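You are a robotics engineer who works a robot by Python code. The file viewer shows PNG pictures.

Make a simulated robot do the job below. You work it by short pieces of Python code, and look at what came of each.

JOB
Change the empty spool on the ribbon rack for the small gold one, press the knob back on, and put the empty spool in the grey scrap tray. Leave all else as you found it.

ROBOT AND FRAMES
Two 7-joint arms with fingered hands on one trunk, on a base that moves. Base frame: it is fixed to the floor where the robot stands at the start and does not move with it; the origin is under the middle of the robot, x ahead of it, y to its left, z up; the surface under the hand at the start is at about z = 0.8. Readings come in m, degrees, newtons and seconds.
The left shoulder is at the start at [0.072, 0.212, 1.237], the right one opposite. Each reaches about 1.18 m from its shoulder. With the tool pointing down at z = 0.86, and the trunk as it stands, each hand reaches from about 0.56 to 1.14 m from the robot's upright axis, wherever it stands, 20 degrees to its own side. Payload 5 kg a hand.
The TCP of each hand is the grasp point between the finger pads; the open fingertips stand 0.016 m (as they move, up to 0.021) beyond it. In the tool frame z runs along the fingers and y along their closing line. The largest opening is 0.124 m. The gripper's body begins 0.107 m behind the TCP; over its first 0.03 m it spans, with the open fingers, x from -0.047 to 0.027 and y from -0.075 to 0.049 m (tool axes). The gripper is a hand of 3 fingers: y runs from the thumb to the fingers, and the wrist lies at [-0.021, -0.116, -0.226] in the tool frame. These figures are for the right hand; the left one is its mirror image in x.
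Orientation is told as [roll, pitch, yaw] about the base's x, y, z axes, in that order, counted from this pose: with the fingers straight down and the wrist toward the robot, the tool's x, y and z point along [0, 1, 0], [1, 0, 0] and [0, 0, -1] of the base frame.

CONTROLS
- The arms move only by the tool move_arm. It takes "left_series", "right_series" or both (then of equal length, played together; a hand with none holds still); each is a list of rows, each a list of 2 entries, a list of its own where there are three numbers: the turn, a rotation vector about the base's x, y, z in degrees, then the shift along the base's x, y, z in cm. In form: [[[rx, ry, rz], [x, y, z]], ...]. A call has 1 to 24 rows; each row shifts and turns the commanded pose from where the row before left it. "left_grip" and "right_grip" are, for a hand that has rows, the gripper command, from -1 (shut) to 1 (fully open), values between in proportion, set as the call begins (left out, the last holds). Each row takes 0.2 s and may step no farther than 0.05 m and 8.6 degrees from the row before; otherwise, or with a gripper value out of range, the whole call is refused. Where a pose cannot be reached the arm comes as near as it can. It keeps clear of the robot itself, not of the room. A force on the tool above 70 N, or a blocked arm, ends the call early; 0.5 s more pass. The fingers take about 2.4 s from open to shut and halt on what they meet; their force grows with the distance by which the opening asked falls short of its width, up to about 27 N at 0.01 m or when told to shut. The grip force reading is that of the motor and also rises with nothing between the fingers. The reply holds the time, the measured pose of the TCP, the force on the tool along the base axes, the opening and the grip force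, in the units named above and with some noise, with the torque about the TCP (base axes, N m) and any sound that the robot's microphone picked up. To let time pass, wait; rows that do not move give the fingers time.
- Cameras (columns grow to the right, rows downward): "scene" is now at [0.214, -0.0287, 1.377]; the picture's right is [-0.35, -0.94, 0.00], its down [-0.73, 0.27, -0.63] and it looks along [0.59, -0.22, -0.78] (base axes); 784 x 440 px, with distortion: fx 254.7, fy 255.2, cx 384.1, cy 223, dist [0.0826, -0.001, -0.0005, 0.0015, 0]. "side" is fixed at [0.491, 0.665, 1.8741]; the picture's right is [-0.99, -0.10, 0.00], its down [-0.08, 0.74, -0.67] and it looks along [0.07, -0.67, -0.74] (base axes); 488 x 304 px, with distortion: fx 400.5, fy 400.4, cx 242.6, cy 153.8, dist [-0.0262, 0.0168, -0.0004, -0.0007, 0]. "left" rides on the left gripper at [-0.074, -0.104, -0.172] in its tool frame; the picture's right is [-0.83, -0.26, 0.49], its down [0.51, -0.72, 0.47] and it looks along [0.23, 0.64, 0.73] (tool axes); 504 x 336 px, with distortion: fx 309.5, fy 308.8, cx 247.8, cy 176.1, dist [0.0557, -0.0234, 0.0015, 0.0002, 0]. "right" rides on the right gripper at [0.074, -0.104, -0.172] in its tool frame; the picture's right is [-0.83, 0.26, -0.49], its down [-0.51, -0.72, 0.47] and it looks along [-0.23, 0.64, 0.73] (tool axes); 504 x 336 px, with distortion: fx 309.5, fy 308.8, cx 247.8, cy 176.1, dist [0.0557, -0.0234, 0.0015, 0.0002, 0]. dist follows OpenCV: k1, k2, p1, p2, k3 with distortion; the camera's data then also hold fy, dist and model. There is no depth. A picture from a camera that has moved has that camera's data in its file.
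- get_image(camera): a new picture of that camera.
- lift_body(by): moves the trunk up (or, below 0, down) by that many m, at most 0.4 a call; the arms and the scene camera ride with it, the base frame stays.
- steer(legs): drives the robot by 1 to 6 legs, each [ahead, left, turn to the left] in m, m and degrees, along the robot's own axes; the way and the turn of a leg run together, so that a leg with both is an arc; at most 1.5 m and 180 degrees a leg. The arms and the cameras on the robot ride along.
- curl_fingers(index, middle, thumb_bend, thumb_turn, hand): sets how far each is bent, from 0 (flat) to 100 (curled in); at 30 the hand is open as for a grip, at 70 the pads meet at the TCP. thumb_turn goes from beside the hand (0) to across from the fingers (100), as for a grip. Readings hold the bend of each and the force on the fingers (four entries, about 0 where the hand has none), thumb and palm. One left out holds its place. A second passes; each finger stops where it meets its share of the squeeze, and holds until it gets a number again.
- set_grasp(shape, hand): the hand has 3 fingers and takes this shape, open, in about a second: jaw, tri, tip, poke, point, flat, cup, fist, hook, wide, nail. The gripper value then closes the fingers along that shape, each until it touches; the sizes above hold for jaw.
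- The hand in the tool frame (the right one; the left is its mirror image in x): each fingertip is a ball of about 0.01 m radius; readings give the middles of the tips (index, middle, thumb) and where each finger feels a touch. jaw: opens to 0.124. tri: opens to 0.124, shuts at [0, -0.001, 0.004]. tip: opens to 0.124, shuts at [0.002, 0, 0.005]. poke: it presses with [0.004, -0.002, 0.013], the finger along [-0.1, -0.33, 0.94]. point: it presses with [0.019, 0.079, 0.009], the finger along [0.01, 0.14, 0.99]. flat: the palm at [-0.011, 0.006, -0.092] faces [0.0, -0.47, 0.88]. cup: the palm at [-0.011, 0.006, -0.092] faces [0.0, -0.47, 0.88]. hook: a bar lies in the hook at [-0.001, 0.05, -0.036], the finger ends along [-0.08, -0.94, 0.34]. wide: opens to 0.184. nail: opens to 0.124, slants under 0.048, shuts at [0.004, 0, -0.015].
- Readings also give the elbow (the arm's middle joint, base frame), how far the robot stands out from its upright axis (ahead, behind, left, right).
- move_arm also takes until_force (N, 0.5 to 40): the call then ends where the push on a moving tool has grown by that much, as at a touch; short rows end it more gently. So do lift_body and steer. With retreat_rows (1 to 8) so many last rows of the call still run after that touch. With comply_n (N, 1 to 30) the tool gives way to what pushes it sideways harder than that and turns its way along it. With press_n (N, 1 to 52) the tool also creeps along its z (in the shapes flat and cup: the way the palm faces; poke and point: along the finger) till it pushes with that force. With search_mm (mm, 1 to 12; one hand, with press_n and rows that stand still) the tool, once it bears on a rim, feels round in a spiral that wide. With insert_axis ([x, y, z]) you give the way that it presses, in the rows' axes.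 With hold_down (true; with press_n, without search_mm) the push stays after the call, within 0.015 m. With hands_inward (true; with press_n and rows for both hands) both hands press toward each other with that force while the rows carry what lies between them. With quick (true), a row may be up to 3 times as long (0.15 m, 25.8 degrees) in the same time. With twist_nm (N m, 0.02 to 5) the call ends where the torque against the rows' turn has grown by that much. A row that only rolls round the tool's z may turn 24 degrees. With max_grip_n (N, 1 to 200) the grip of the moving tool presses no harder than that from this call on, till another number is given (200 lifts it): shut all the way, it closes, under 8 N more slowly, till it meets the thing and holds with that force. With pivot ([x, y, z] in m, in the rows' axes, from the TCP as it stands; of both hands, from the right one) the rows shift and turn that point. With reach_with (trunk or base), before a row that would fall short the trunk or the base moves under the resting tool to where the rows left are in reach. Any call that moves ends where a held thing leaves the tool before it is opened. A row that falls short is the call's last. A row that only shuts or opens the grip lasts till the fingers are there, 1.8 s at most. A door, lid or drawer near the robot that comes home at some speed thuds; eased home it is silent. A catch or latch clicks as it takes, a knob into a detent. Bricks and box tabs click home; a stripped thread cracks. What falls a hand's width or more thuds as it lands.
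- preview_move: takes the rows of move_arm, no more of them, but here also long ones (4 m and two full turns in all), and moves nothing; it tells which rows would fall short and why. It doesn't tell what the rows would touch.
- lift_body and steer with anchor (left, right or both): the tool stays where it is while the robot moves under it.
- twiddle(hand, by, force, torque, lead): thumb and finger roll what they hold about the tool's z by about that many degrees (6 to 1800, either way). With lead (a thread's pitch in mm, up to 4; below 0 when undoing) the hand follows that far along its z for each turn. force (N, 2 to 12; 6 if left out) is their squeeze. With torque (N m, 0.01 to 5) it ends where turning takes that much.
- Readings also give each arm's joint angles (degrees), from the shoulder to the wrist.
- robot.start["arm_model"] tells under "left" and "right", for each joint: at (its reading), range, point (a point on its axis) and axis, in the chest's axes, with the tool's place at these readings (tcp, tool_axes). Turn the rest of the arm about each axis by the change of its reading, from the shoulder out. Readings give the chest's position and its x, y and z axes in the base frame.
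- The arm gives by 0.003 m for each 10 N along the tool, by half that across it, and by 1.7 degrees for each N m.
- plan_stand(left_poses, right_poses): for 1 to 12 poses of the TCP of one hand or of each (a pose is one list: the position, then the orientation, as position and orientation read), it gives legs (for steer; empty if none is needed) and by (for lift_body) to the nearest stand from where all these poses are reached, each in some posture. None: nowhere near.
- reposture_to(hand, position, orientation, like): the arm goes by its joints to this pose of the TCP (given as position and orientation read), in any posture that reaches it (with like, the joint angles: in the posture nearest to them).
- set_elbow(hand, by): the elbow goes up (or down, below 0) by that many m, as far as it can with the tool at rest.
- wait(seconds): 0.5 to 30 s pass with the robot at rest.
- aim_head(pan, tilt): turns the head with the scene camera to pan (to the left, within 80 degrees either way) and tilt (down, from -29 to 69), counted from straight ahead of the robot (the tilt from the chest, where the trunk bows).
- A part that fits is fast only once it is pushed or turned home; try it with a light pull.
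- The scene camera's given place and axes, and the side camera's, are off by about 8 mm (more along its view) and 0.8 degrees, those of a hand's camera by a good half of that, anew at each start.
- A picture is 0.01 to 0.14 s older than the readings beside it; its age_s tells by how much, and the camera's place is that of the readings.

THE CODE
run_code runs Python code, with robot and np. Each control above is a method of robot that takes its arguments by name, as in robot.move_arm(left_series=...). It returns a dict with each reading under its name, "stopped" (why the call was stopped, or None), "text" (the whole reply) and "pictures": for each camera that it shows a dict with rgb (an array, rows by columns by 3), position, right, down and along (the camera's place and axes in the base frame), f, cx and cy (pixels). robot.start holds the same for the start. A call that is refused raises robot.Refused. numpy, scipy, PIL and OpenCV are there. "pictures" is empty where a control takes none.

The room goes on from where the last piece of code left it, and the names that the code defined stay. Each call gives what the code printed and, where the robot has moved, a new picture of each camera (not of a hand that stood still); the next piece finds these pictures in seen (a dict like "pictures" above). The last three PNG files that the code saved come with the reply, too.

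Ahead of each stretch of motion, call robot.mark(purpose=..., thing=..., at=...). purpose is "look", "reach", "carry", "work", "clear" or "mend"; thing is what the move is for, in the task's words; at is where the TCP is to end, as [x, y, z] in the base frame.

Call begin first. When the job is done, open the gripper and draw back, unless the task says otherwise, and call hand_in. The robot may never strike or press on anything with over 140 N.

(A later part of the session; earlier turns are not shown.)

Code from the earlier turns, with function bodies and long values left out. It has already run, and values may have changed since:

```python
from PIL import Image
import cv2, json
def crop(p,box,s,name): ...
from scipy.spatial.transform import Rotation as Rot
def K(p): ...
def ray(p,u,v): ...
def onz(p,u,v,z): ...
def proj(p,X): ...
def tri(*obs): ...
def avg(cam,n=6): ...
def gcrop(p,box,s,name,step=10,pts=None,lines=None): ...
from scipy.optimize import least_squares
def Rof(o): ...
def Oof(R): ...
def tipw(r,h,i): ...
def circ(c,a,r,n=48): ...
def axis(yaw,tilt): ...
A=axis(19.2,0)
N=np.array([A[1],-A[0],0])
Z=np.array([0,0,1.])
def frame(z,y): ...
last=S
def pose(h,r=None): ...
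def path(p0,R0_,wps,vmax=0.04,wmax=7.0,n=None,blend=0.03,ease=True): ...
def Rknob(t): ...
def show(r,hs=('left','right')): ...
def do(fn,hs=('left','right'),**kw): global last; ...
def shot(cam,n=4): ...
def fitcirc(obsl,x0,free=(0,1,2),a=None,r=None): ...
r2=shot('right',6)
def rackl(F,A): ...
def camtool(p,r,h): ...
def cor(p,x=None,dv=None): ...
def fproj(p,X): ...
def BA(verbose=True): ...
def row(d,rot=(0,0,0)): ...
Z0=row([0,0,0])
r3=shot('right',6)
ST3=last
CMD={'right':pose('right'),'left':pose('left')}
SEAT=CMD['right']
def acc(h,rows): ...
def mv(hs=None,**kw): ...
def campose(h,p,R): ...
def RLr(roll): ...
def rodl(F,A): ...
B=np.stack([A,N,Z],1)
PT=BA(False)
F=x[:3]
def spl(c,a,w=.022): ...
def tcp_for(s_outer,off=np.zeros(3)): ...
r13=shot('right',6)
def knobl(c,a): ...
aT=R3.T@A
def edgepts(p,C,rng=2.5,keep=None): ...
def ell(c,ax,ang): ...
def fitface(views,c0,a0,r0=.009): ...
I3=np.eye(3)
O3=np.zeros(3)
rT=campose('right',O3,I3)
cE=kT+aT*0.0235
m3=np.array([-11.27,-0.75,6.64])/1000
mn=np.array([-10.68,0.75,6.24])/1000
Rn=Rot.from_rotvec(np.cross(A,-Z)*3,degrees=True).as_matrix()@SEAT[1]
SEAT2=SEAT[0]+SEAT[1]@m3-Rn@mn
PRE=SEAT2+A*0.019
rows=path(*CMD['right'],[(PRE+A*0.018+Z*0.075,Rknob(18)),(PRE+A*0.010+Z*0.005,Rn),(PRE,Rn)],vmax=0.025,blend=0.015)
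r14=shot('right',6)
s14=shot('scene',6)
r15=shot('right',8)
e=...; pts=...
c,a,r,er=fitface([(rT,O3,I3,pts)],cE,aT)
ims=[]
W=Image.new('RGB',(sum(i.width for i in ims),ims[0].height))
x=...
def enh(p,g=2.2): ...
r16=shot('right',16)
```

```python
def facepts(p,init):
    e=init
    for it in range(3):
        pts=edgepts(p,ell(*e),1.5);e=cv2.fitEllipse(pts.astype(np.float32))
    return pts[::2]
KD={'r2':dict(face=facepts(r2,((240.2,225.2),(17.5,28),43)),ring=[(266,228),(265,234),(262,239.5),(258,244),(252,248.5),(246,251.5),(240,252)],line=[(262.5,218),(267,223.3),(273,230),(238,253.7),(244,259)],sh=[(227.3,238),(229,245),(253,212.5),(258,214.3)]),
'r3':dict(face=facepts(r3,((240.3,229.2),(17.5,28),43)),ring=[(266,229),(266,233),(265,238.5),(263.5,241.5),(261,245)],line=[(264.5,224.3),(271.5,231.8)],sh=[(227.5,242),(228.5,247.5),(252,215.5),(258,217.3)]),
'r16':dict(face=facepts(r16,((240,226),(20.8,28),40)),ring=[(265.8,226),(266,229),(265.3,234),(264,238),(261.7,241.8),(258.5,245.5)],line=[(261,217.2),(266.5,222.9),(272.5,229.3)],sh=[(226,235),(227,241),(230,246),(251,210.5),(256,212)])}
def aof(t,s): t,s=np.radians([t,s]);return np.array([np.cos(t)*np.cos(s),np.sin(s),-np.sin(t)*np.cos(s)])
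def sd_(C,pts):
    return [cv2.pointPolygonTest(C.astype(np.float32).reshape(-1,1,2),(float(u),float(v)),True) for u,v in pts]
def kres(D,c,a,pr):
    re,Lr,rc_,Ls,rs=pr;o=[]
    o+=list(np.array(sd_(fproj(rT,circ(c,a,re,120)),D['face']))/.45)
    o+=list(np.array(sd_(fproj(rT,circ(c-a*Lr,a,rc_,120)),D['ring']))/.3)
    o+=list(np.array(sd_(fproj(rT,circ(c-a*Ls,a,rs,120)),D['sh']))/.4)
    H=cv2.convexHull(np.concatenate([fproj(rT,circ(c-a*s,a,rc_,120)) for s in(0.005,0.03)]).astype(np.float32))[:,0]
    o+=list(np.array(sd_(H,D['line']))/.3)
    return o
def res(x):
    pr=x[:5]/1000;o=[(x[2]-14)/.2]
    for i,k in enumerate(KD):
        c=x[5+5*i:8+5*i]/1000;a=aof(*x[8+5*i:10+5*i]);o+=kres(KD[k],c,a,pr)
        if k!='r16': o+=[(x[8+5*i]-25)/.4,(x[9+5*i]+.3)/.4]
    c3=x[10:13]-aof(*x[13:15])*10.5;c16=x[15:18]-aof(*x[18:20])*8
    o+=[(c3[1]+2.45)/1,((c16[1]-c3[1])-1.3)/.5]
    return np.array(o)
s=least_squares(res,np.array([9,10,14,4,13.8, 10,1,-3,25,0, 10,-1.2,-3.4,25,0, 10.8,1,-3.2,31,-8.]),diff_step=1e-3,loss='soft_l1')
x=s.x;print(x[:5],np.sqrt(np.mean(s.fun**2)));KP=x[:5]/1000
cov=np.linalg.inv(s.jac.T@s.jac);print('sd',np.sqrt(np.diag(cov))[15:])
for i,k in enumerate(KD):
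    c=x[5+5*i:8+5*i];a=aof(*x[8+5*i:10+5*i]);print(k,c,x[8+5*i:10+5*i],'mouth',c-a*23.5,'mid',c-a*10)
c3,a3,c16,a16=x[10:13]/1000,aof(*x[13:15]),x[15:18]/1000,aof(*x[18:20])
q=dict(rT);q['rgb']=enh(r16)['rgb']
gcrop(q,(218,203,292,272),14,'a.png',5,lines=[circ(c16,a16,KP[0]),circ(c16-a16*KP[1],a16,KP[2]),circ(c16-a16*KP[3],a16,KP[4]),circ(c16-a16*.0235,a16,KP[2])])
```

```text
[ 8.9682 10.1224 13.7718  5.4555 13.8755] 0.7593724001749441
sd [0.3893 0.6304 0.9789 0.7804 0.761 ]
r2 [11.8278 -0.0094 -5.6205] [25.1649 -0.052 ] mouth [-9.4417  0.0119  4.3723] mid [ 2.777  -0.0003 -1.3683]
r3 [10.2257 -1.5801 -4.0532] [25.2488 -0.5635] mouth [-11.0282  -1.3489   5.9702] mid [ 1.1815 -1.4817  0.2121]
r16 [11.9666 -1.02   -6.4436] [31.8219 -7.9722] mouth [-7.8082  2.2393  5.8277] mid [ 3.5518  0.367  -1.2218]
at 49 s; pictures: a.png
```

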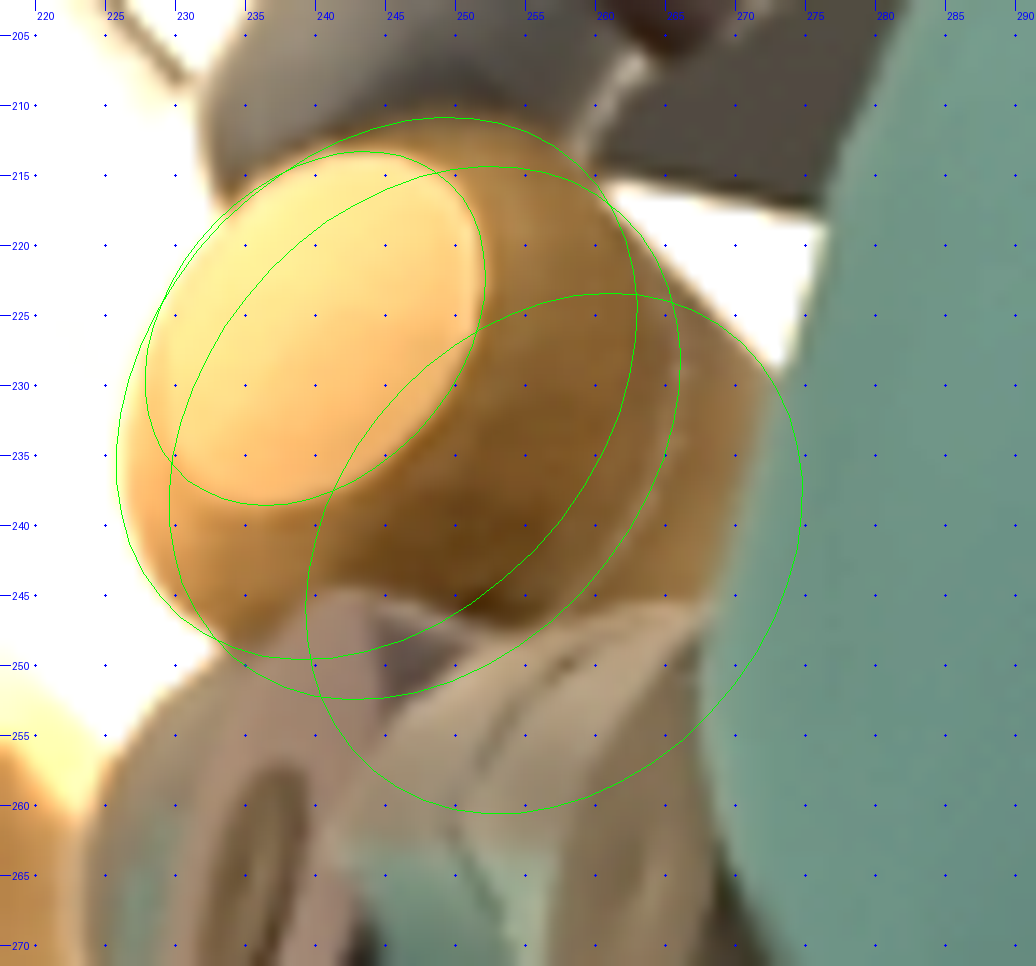

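```python
# track features between right-camera views by warping templates through the known 3D points
def track(src,dst,X,nrm,half=7):
    qs,qd=cor(src),cor(dst)
    e1=np.cross(nrm,A);e1/=np.linalg.norm(e1);e2=np.cross(nrm,e1)
    sq=np.array([X+.01*(a*e1+b*e2) for a,b in[(-1,-1),(1,-1),(1,1),(-1,1)]])
    H=cv2.getPerspectiveTransform(proj(qs,sq).astype(np.float32),proj(qd,sq).astype(np.float32))
    g=lambda p:cv2.cvtColor(p['rgb'],cv2.COLOR_RGB2GRAY).astype(np.float32)
    Wp=cv2.warpPerspective(g(src),H,(504,336),flags=cv2.INTER_CUBIC);c=proj(qd,X)[0]
    up=lambda im,h:cv2.resize(cv2.getRectSubPix(im,(2*h+1,2*h+1),tuple(map(float,c))),None,fx=5,fy=5,interpolation=cv2.INTER_CUBIC)
    m=cv2.matchTemplate(up(g(dst),half+5),up(Wp,half),cv2.TM_CCOEFF_NORMED);j=np.unravel_index(m.argmax(),m.shape)
    return c+(np.array(j[::-1])-25)/5,m.max()
sn=np.cross(PT['x1']-PT['signBL'],PT['btn6']-PT['signBL']);sn/=np.linalg.norm(sn)
FE=[('signBL',sn,8),('btn4',sn,9),('hat4a',sn,8),('hat4b',sn,8),('screwA',Z,5),('screwC',Z,5),('cornA',Z,7)]
def register(p,src=None):
    src=r2 if src is None else src
    p.pop('dv',None);T=[(PT[k],)+track(src,p,PT[k],n,h) for k,n,h in FE];T=[t for t in T if t[2]>.7]
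    X=np.array([t[0] for t in T]);uv=np.array([t[1] for t in T])
    s=least_squares(lambda d:np.concatenate([((fproj(cor(p,None,d),X)-uv)/.3).ravel(),d[:3]/.001,d[3:]/np.radians(.2)]),np.zeros(6),x_scale=.001,loss='soft_l1')
    p['dv']=s.x;print('reg',len(T),s.x[:3]*1000,np.degrees(s.x[3:]),np.abs(fproj(cor(p),X)-uv).max().round(2))
    q=cor(p);Mq=np.stack([q['right'],q['down'],q['along']],1);MT=np.stack([rT['right'],rT['down'],rT['along']],1)
    R=Mq@MT.T;return q['position']-R@rT['position'],R
t3,R3=register(r3);t16,R16=register(r16);t2,R2=register(dict(r2))
M3=t3+R3@(c3-a3*.0235);print('seat mouth',(M3-F)@B,'axis',R3@a3@B)
c2,a2=x[5:8]/1000,aof(*x[8:10]);print('r2 mouth',(t2+R2@(c2-a2*.0235)-F)@B)
M16=t16+R16@(c16-a16*.0235);print('now mouth',(M16-F)@B,'axis',R16@a16@B)
print('tcp by camera - reading',(t3-pose('right',ST3)[0])@B,(t16-pose('right')[0])@B)
```

```text
reg 7 [-0.1255 -0.1722 -1.4839] [ 0.0758 -0.0554  0.033 ] 0.25
reg 6 [ 0.2238 -0.2092  0.0959] [ 0.0348  0.009  -0.0769] 0.43
reg 7 [-0.7549 -0.1014  0.002 ] [ 0.009  -0.1033 -0.0248] 0.09
seat mouth [0.0026 0.0006 0.0007] axis [ 1.     -0.0072  0.0039]
r2 mouth [ 0.0034 -0.0003  0.0016]
now mouth [0.0237 0.0034 0.003 ] axis [ 0.9877 -0.1392  0.0715]
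tcp by camera - reading [-0.     -0.0009 -0.0003] [-0.0018 -0.0009 -0.0016]
at 49 s; pictures: none, as the robot has not moved
```

```python
AX=B@np.array([1,-.005,.002]);AX/=np.linalg.norm(AX)
def align(t,R,c,a,s_target):
    M=t+R@(c-a*.0235);aw=R@a;w=np.cross(aw,AX);dR=Rot.from_rotvec(w/np.linalg.norm(w)*np.arcsin(np.linalg.norm(w))).as_matrix()
    Mt=F+B@np.array([s_target,.0004,.0007]);tn=Mt+dR@(t-M);return tn-t,dR
dt,dR=align(t16,R16,c16,a16,0.0195);print(dt@B,Rot.from_matrix(dR).as_rotvec(degrees=True))
p,R=CMD['right']
robot.mark(purpose='carry',thing='knob',at=[float(v) for v in pose('right')[0]+dt])
mv(right_series=path(p,R,[(p+dt,dR@R)],n=4))
def fitknob(p,c0,a0,verbose=True):
    e=cv2.fitEllipse(fproj(rT,circ(c0,a0,KP[0],60)).astype(np.float32))
    pts=facepts(p,e);e2=cv2.fitEllipse(pts.astype(np.float32));print('face',np.round(e2[0],2),np.round(e2[1],2),round(e2[2],1),' expected',np.round(e[0],2),np.round(e[1],2),round(e[2],1))
    return pts
r17=shot('right',12);ST17=last;s17=shot('scene',6)
fitknob(r17,c16,a16)
t17,R17=register(r17);print('mouth',(t17+R17@(c16-a16*.0235)-F)@B,'axis',R17@a16@B)
q=dict(rT);q['rgb']=enh(r17)['rgb']
def kl(c,a): return [circ(c,a,KP[0]),circ(c-a*KP[1],a,KP[2]),circ(c-a*KP[3],a,KP[4]),circ(c-a*.0235,a,KP[2])]
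gcrop(q,(218,203,292,272),14,'a.png',5,lines=kl(c16,a16))
gcrop(cor(s17),(460,172,545,237),12,'b.png')
```

```text
[-0.0039 -0.0017 -0.0029] [-3.7773  1.3106 -7.723 ]
t 50.8 stopped None
right pos [0.5462, -0.4206, 0.9114] ori [-31.6, -0.1, -27.5] F [0.2, 0.7, -0.3] M [-0.01, -0.01, 0.01] open 0.0205 gf 27.1
   ff [23.7, 0.1, 0.1, 0.0, 23.6, 0.0] tips [[0.0083, 0.0161, 0.0052], [-0.0129, -0.003, -0.0712], [0.0032, -0.0226, 0.0035]] q [-21.8, 132.8, 19.0, 132.2, 52.4, -81.8, 102.4] elbow [0.3482, -0.5538, 1.4295]
  > right_touch: [[0.0076, 0.0115, 0.0031], -, [0.0037, -0.0139, 0.0024]]
  > right joints allow a turn about the tool's z of: [80.0, -260.0]
   meas-cmd [1.2908 1.3993 4.0077] [ 0.6205  0.3626 -0.3316]
   F(A,N,Z) 0.7268367885139534 -0.04133137866951201 -0.3  pos rel F [0.0313 0.0004 0.0021]
face [238.37 223.98] [26.26 27.29] 84.8  expected [240.02 225.97] [20.78 28.29] 41.3
reg 7 [ 0.3099  0.2288 -0.7589] [-0.0591  0.1736  0.0183] 0.37
mouth [ 0.0203  0.0005 -0.0004] axis [ 1.      0.0043 -0.001 ]
at 51 s; pictures: scene, right, side, a.png, b.png
```

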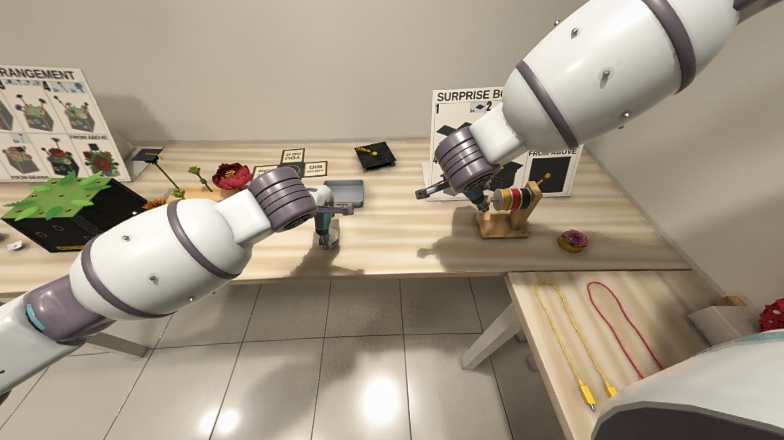

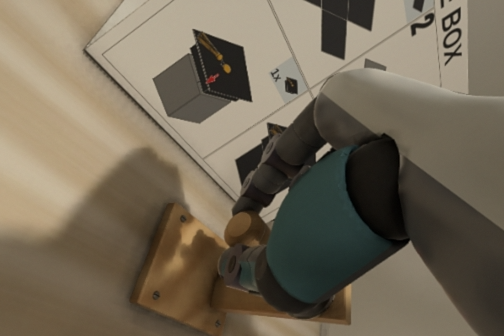

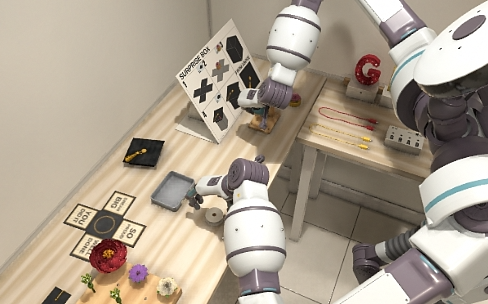

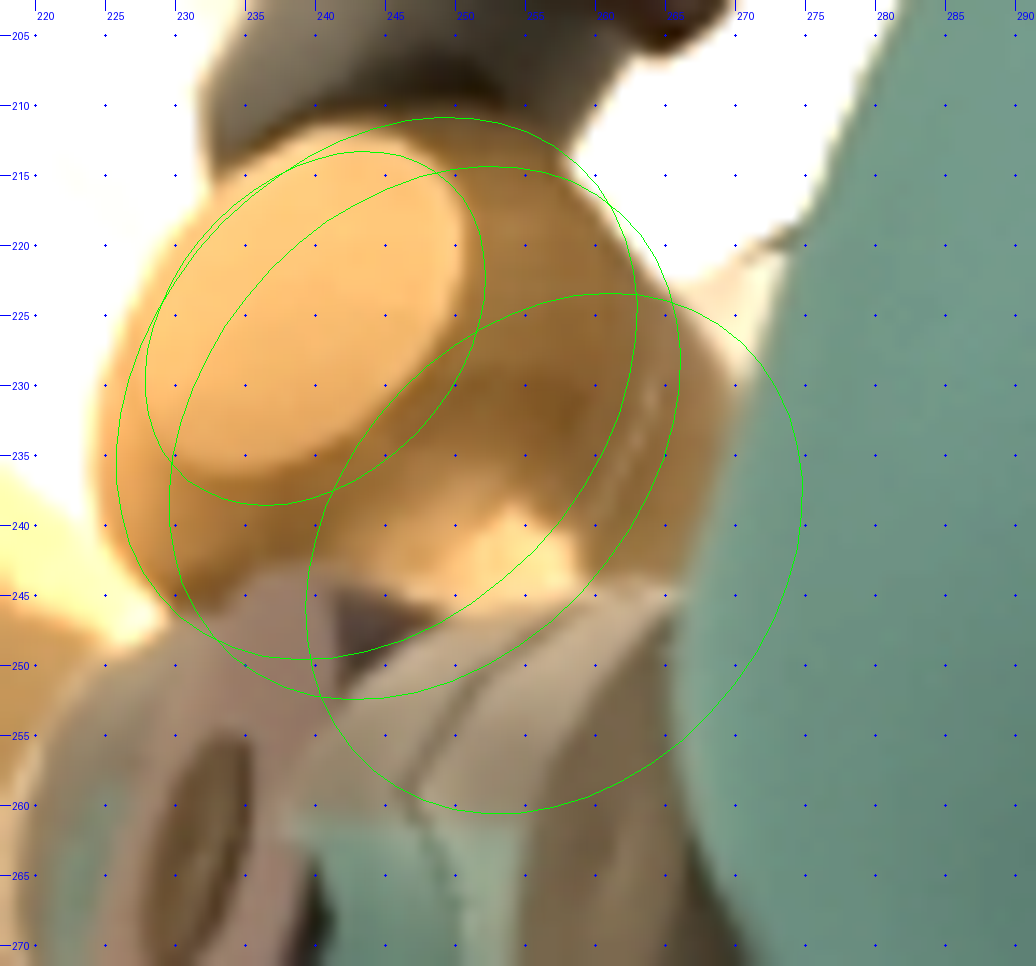

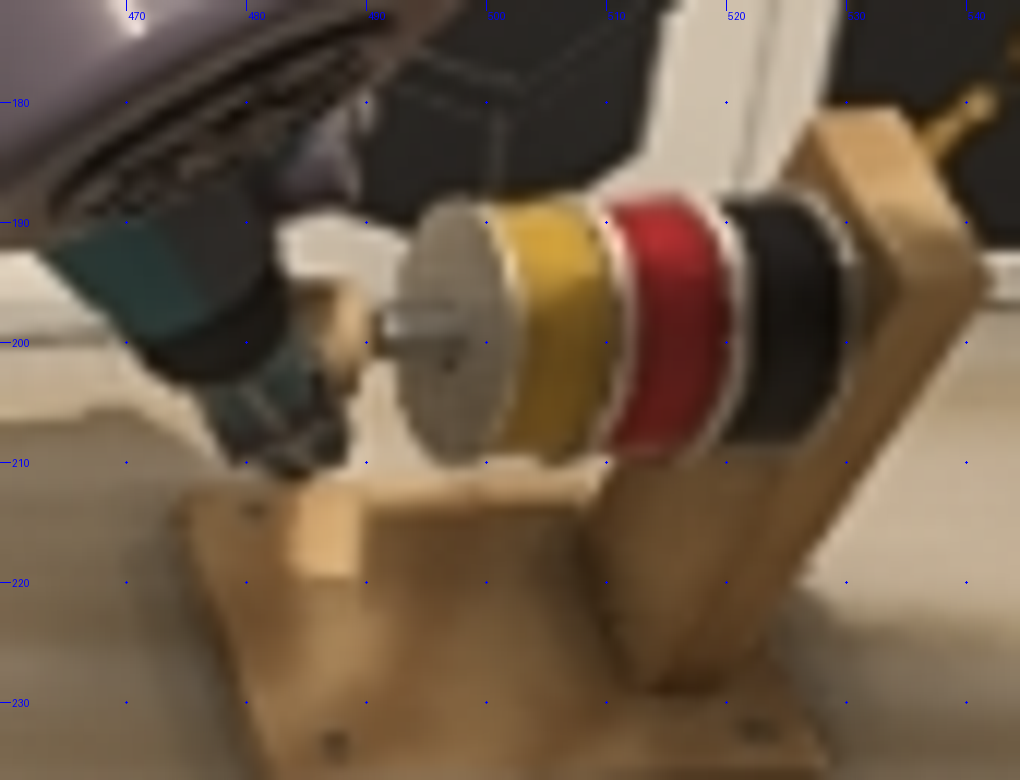

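```python
man=np.array([(242.1,211.4),(246.1,212),(249.3,214.3),(250.7,218.9),(250,223.9),(247.1,229.3),(242.5,233.6),(238.2,235.7),(233.9,236.4),(230,235),(227.9,231.8),(227.1,228.2),(233.6,216.1),(237.5,213.1)],np.float32)
D17=dict(face=man,ring=[(263.9,230.4),(263.2,233.9),(260.7,239.3)],line=[(258.9,216.1),(263.9,222.1),(270,229.6)],sh=[(224.1,235.4),(225,241.4),(228.6,245.7)])
def fit1(D,c0,ts0,ymid,smid):
    def res(x):
        c=x[:3]/1000;a=aof(*x[3:]);return np.array(kres(D,c,a,KP)+[((x[:3]-a*smid)[1]-ymid)/.5])
    s=least_squares(res,np.array(list(c0*1000)+list(ts0)),diff_step=1e-3,loss='soft_l1');x=s.x
    print(x,np.sqrt(np.mean(s.fun**2)).round(2),'mouth',x[:3]-aof(*x[3:])*23.5);return x[:3]/1000,aof(*x[3:])
c17,a17=fit1(D17,c16,(31,-3),0.1+0.2,10)
print('mouth',(t17+R17@(c17-a17*.0235)-F)@B,'axis',R17@a17@B)
q=dict(rT);q['rgb']=enh(r17)['rgb']
gcrop(q,(218,203,292,272),14,'a.png',5,lines=kl(c17,a17))
gcrop(cor(s17),(470,182,520,217),22,'b.png',5,lines=kl(t17+R17@c17,R17@a17)+rodl(F,A))
```

```text
[13.1391 -0.1689 -6.0647 32.1629 -3.1103] 0.99 mouth [-6.7253  1.1062  6.4266]
mouth [ 0.021  -0.0006 -0.0015] axis [0.996  0.089  0.0051]
at 51 s; pictures: a.png, b.png
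```

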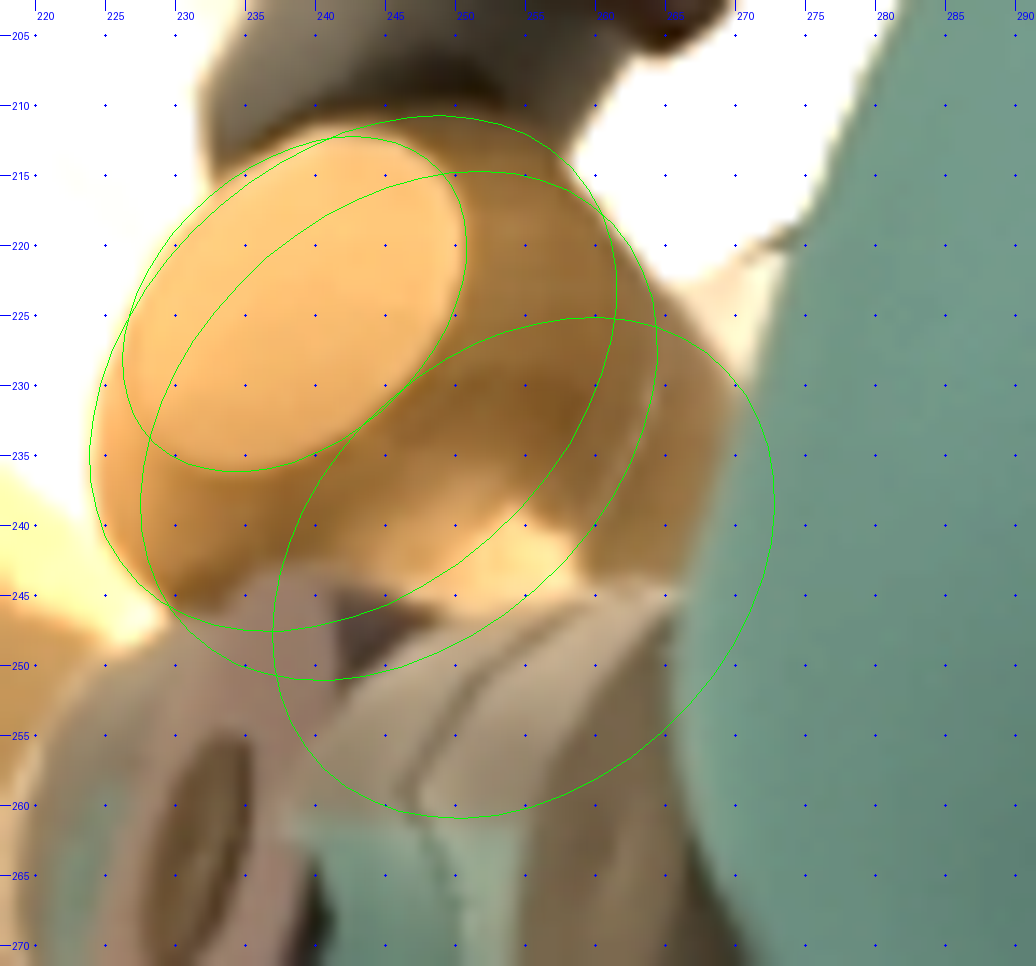

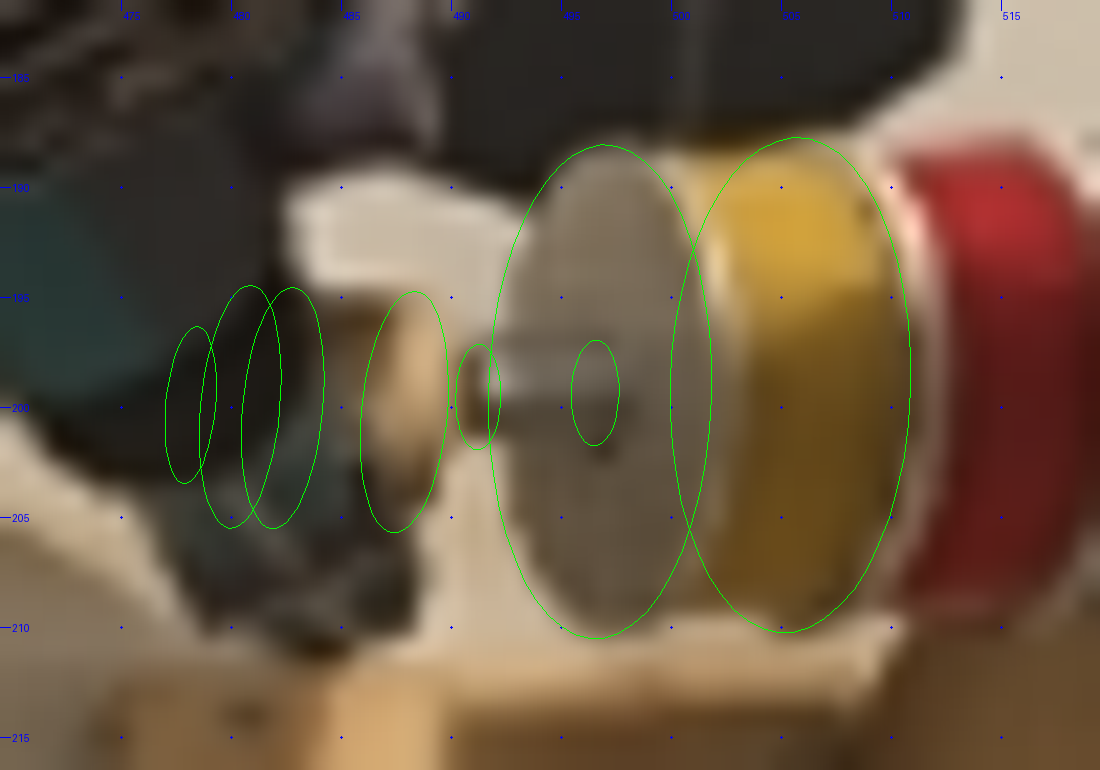

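```python
dt,dR=align(t17,R17,c17,a17,0.0185);print(dt@B,Rot.from_matrix(dR).as_rotvec(degrees=True))
p,R=CMD['right']
robot.mark(purpose='work',thing='knob',at=[float(v) for v in pose('right')[0]+dt-A*0.0165])
rows=path(p,R,[(p+dt,dR@R)],n=2)+[row(-A*d) for d in [.0015]*3+[.002]*6+[.0015]]
mv(right_series=rows,until_force=8)
def look(n=10):
    r=shot('right',n);s=shot('scene',6);t,R=register(r)
    q=cor(r);q['rgb']=enh(r,1.8)['rgb']
    gcrop(q,(213,198,297,277),12,'a.png',5,lines=[circ(F+A*(0.0026+.0235)+Z*.0007,A,KP[0]),circ(F+A*(0.0026+.0235-KP[1])+Z*.0007,A,KP[2])])
    gcrop(cor(s),(470,182,520,217),22,'b.png',5)
    return r,s,t,R
r18,s18,t18,R18=look();print('mouth (if unchanged in hand)',(t18+R18@(c17-a17*.0235)-F)@B)
```

```text
[-0.0025  0.0001  0.0022] [-0.1714  0.0473  5.3936]
t 54.0 stopped stopped in row 12 (right hand): the force on the tool changed by as much as was asked; the commanded pose now lies on the row's line, as far along as the tool got
right pos [0.5415, -0.4384, 0.9092] ori [-31.8, -0.1, -21.6] F [2.5, 0.4, -4.7] M [0.0, -0.03, 0.11] open 0.0204 gf 26.8
   ff [24.9, 0.0, 0.0, 0.0, 22.1, 0.1] tips [[0.0036, 0.0173, 0.0051], [-0.0129, -0.003, -0.0712], [0.0083, -0.0197, 0.0037]] q [-18.4, 129.4, 14.5, 134.2, 45.9, -79.0, 97.9] elbow [0.3206, -0.5764, 1.4257]
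  > right_touch: [[0.0019, 0.0115, 0.0025], -, [0.0071, -0.0125, -0.0013]]
  > right joints allow a turn about the tool's z of: [80.0, -60.0]
  > stopped in row 12 (right hand): the force on the tool changed by as much as was asked; the commanded pose now lies on the row's line, as far along as the tool got
   meas-cmd [0. 0. 0.] [0. 0. 0.]
   F(A,N,Z) 1.1999171649414506 2.2293942668982694 -4.7  pos rel F [ 0.013   0.0018 -0.0001]
reg 7 [ 0.5243 -0.1176 -0.0256] [ 0.0314  0.1356 -0.0415] 0.26
mouth (if unchanged in hand) [ 0.0019  0.0012 -0.0024]
at 54 s; pictures: scene, right, side, a.png, b.png
```

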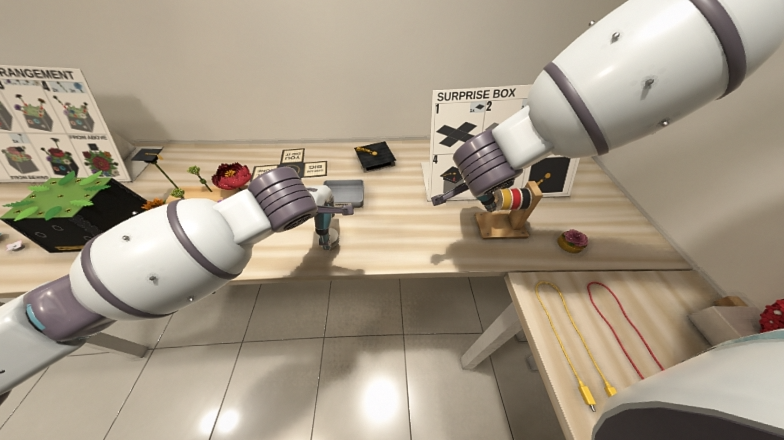

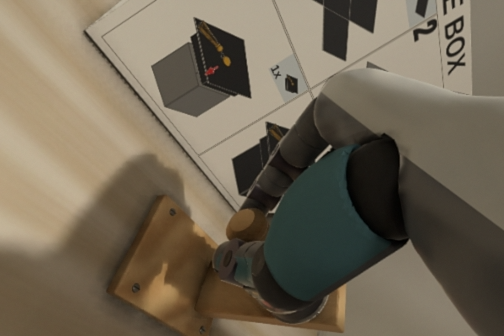

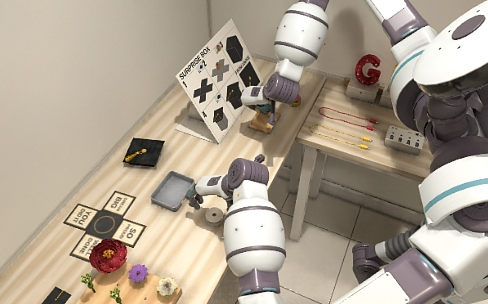

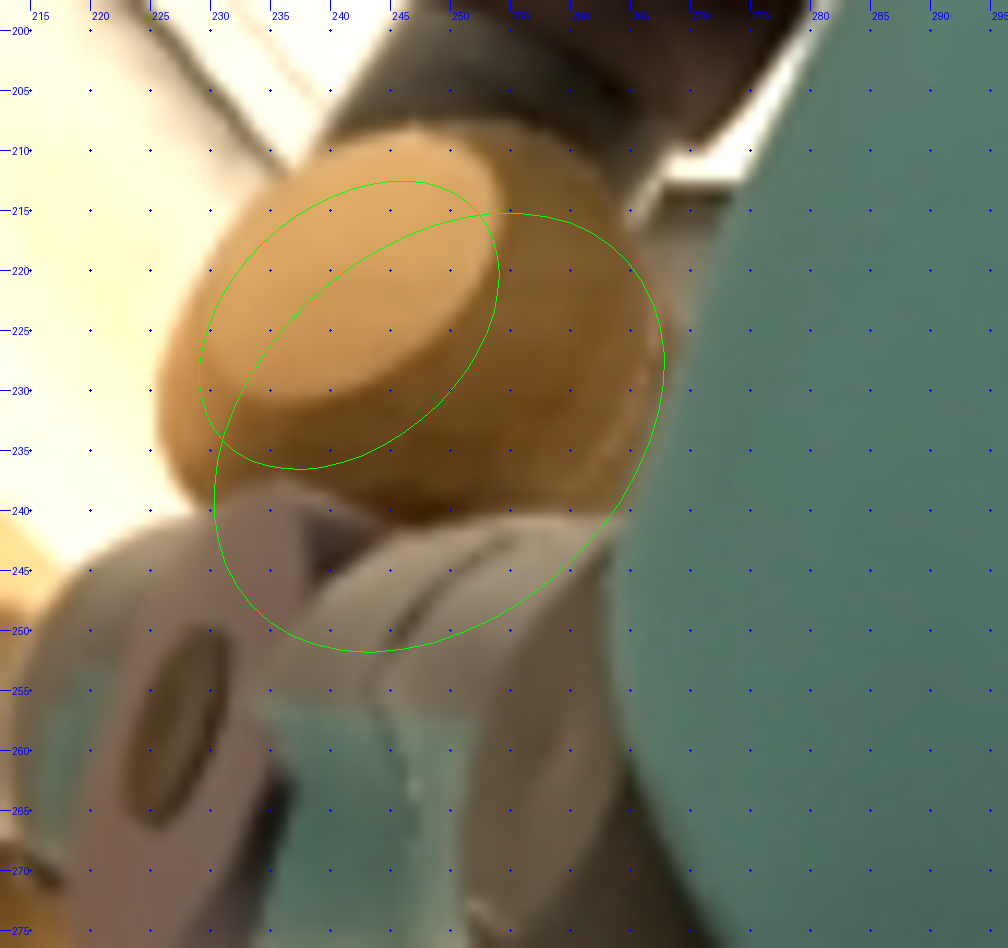

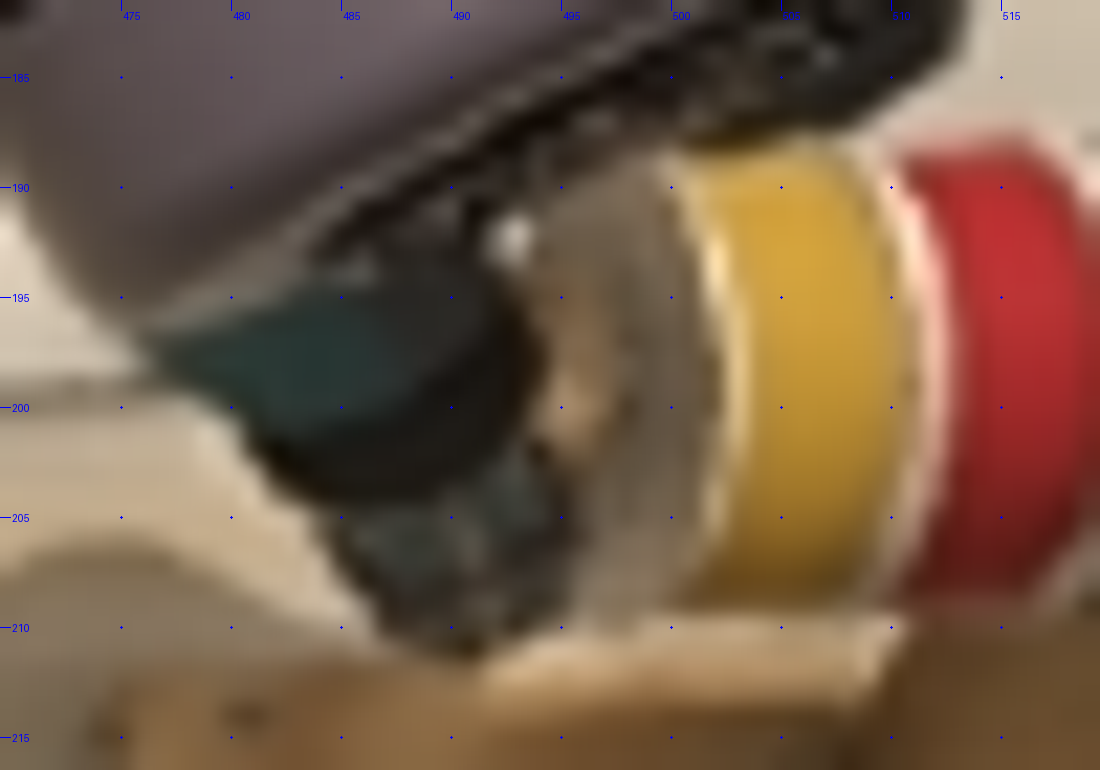

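```python
D18=dict(face=[(246.7,208.5),(250.8,209.6),(253.8,212.5),(254.4,215.4),(252.9,220.4),(249.2,225),(244.2,229),(239.2,231),(234.6,231.4),(230.8,229.6),(229.4,225.8),(237.5,212.1),(241.7,209.4)],
 ring=[(267.5,223.3),(266.7,228.3),(264.6,233.3),(262.1,237.1)],sh=[(225.6,230.8),(226.7,236.7),(229.2,240),(253.3,207.5),(259.2,208.8),(227.5,224.2)],line=[(264.2,213.8)])
c18,a18=fit1(D18,c17,(32,5),1.0,10)
print('mouth',(t18+R18@(c18-a18*.0235)-F)@B,'end',(t18+R18@c18-F)@B,'axis',R18@a18@B)
q=dict(rT);q['rgb']=enh(r18,1.8)['rgb']
gcrop(q,(213,198,297,277),12,'a.png',5,lines=kl(c18,a18))
gcrop(cor(s18),(470,182,520,217),22,'b.png',5,lines=kl(t18+R18@c18,R18@a18)+rodl(F,A)[:1])
print(last['text'])
```

```text
[ 13.9212   0.8086 -10.7025  32.57     0.5861] 0.82 mouth [-5.882   0.5682  1.9476]
mouth [0.005  0.0008 0.001 ] end [0.0285 0.002  0.0013] axis [0.9986 0.0505 0.0125]
time: 54.0
left_position: [0.6496, -0.0293, 0.8564]
left_orientation: [0.0, 0.1, -15.1]
left_wrist_force: [0.3, 0.0, -0.2]
left_moment: [0.0, -0.02, 0.04]
left_opening: 0.0844
left_grasp_force: 0.1
left_shape: jaw
left_bend: [43.0, 43.0, 43.0, 99.0]
left_finger forces: [0.0, 0.0, 0.0, 0.0, 0.0, 0.0]
left_fingertips: [[-0.0086, 0.0514, 0.0047], [0.0165, 0.0512, 0.0049], [-0.0001, -0.0529, 0.0031]]
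left_joint angles: [85.2, 33.3, -74.1, 118.9, 32.0, -83.2, 63.5]
left_elbow: [0.4332, 0.4449, 1.0201]
right_position: [0.5415, -0.4384, 0.9092]
right_orientation: [-31.8, -0.1, -21.6]
right_wrist_force: [2.5, 0.4, -4.7]
right_moment: [0.0, -0.03, 0.11]
right_opening: 0.0204
right_grasp_force: 26.8
right_shape: tip
right_bend: [64.0, 100.0, 62.0, 98.0]
right_finger forces: [24.9, 0.0, 0.0, 0.0, 22.1, 0.1]
right_fingertips: [[0.0036, 0.0173, 0.0051], [-0.0129, -0.003, -0.0712], [0.0083, -0.0197, 0.0037]]
right_touch: [[0.0019, 0.0115, 0.0025], -, [0.0071, -0.0125, -0.0013]]
right_joint angles: [-18.4, 129.4, 14.5, 134.2, 45.9, -79.0, 97.9]
right_elbow: [0.3206, -0.5764, 1.4257]
right joints allow a turn about the tool's z of: [80.0, -60.0]
trunk travel left (down, up): [-0.431, 0.132]
robot x, y, heading: [-0.0007, -0.0022, -0.4]
stands out: [0.743, 0.26, 0.529, 0.672]
chest position: [0.056, -0.0017, 1.2458]
chest axes: [[0.8875, 0.0001, -0.4608], [0.0, 1.0, 0.0002], [0.4608, -0.0002, 0.8875]]
head pan, tilt: [-20.2, 50.9]
stopped in row 12 (right hand): the force on the tool changed by as much as was asked; the commanded pose now lies on the row's line, as far along as the tool got
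at 54 s; pictures: a.png, b.png
```

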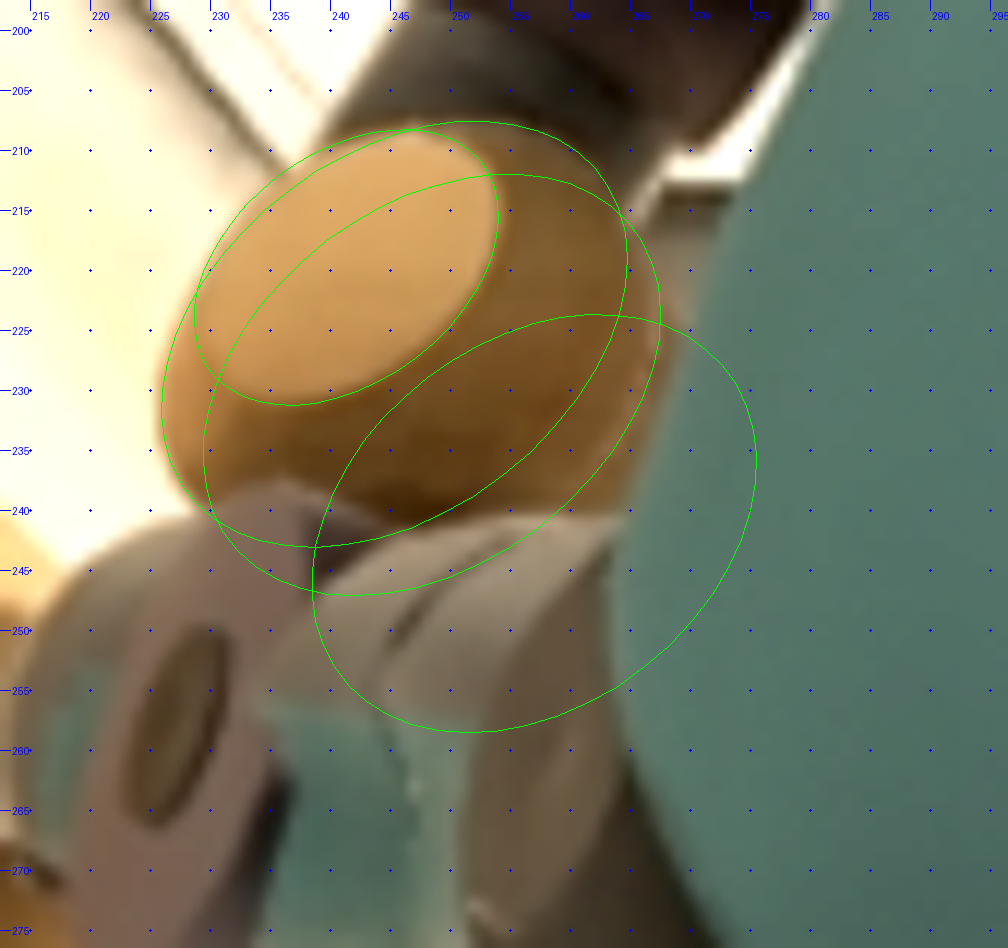

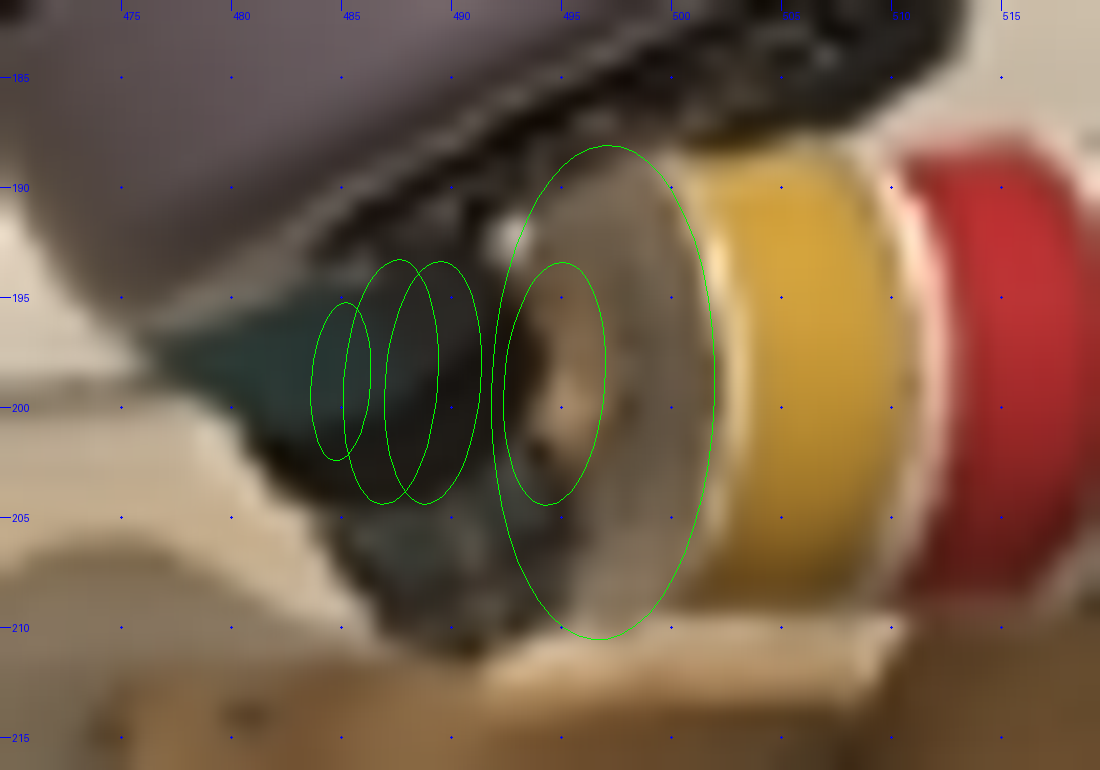

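```python
robot.mark(purpose='work',thing='knob',at=[float(v) for v in pose('right')[0]-A*0.006])
mv(right_series=[row(-A*.0015-Z*.0003+N*.0001)]*4+[Z0,Z0],until_force=20)
r19,s19,t19,R19=look()
```

```text
t 55.4 stopped None
right pos [0.5396, -0.4411, 0.9095] ori [-31.4, -0.1, -21.3] F [6.4, 13.1, -7.1] M [0.05, -0.08, 0.15] open 0.0199 gf 27.9
   ff [29.9, 0.0, 0.0, 0.0, 23.0, 0.0] tips [[0.0036, 0.0173, 0.0051], [-0.0129, -0.003, -0.0712], [0.0068, -0.02, 0.0025]] q [-17.9, 128.7, 14.0, 134.5, 45.3, -78.7, 97.7] elbow [0.3156, -0.579, 1.4291]
  > right_touch: [[0.0026, 0.0127, 0.0053], -, [0.0065, -0.0136, 0.0013]]
  > right joints allow a turn about the tool's z of: [80.0, -60.0]
  > heard: snap
   meas-cmd [-0.3046  3.0978  1.5   ] [ 0.3723 -0.1463  0.3007]
   F(A,N,Z) 12.825529519821258 2.4694721169095106 -7.85  pos rel F [0.0098 0.0009 0.0002]
reg 7 [0.6135 0.2816 0.3491] [ 0.0042  0.0268 -0.0909] 0.36
at 55 s; pictures: scene, side, a.png, b.png
```

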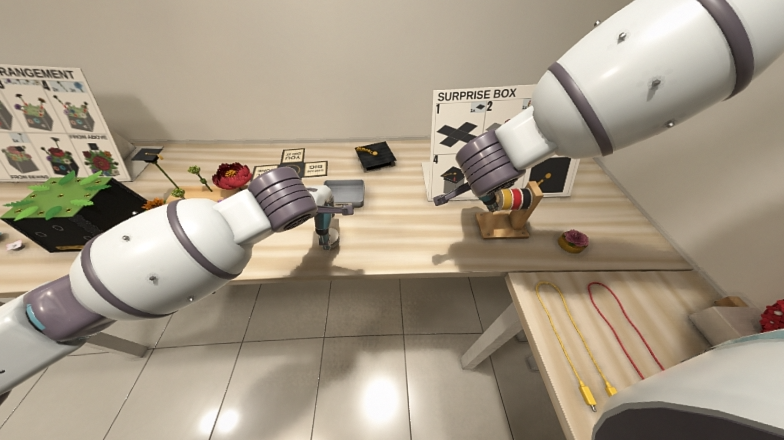

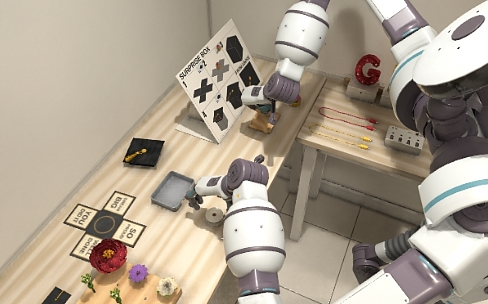

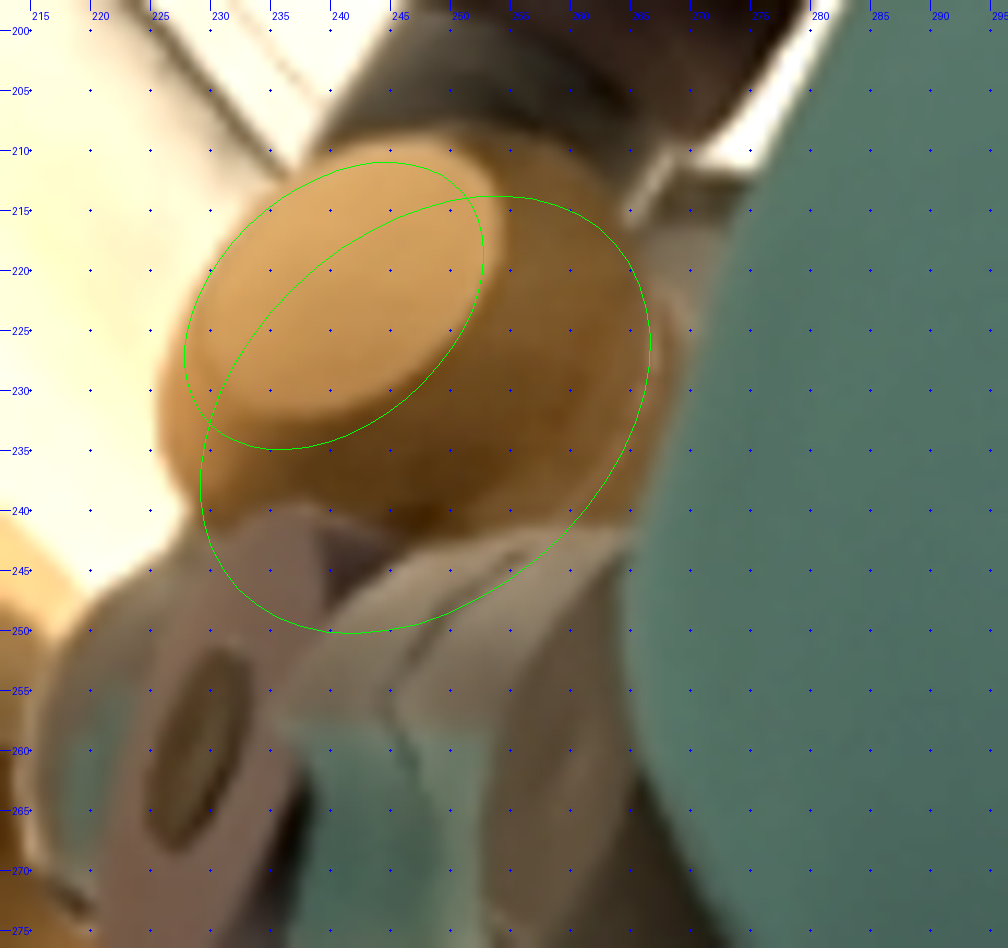

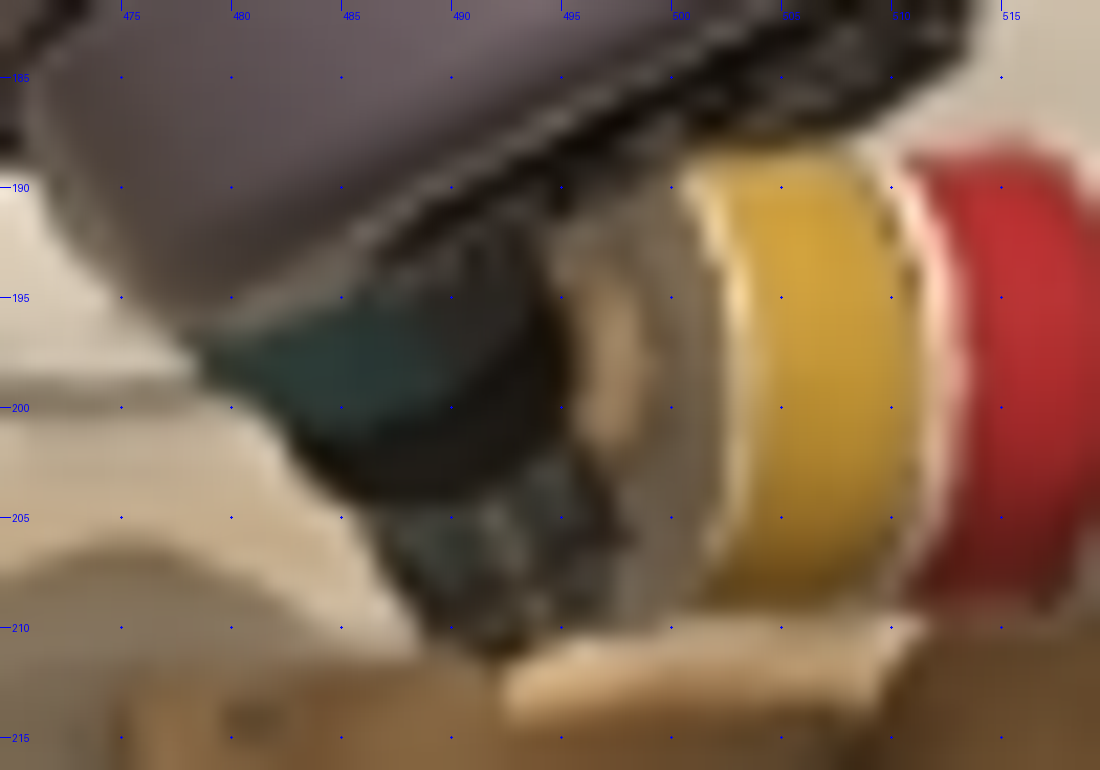

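```python
robot.mark(purpose='work',thing='knob',at=[float(v) for v in pose('right')[0]+A*0.002])
mv(right_series=[row(A*.0015),row(A*.0015),row(A*.001),Z0,Z0,Z0])
```

```text
t 56.6 stopped None
right pos [0.5388, -0.4389, 0.9074] ori [-31.9, 0.0, -21.5] F [6.1, 4.8, -9.1] M [-0.01, -0.09, 0.0] open 0.0201 gf 27.2
   ff [27.9, 0.1, 0.1, 0.1, 23.1, 0.0] tips [[0.0026, 0.0179, 0.0043], [-0.0129, -0.003, -0.0712], [0.0033, -0.0194, 0.0037]] q [-18.5, 129.3, 14.5, 134.4, 45.6, -79.3, 98.2] elbow [0.3177, -0.5773, 1.4286]
  > right_touch: [[0.0024, 0.0128, 0.0038], -, [0.0027, -0.0129, 0.0012]]
  > right joints allow a turn about the tool's z of: [80.0, -60.0]
   meas-cmd [-2.42    1.5203 -0.6   ] [-0.0563  0.1297  0.0999]
   F(A,N,Z) 5.959312634233235 4.341680887337086 -8.79  pos rel F [ 0.0116 -0.0005 -0.0019]
at 57 s; pictures: scene, side
```

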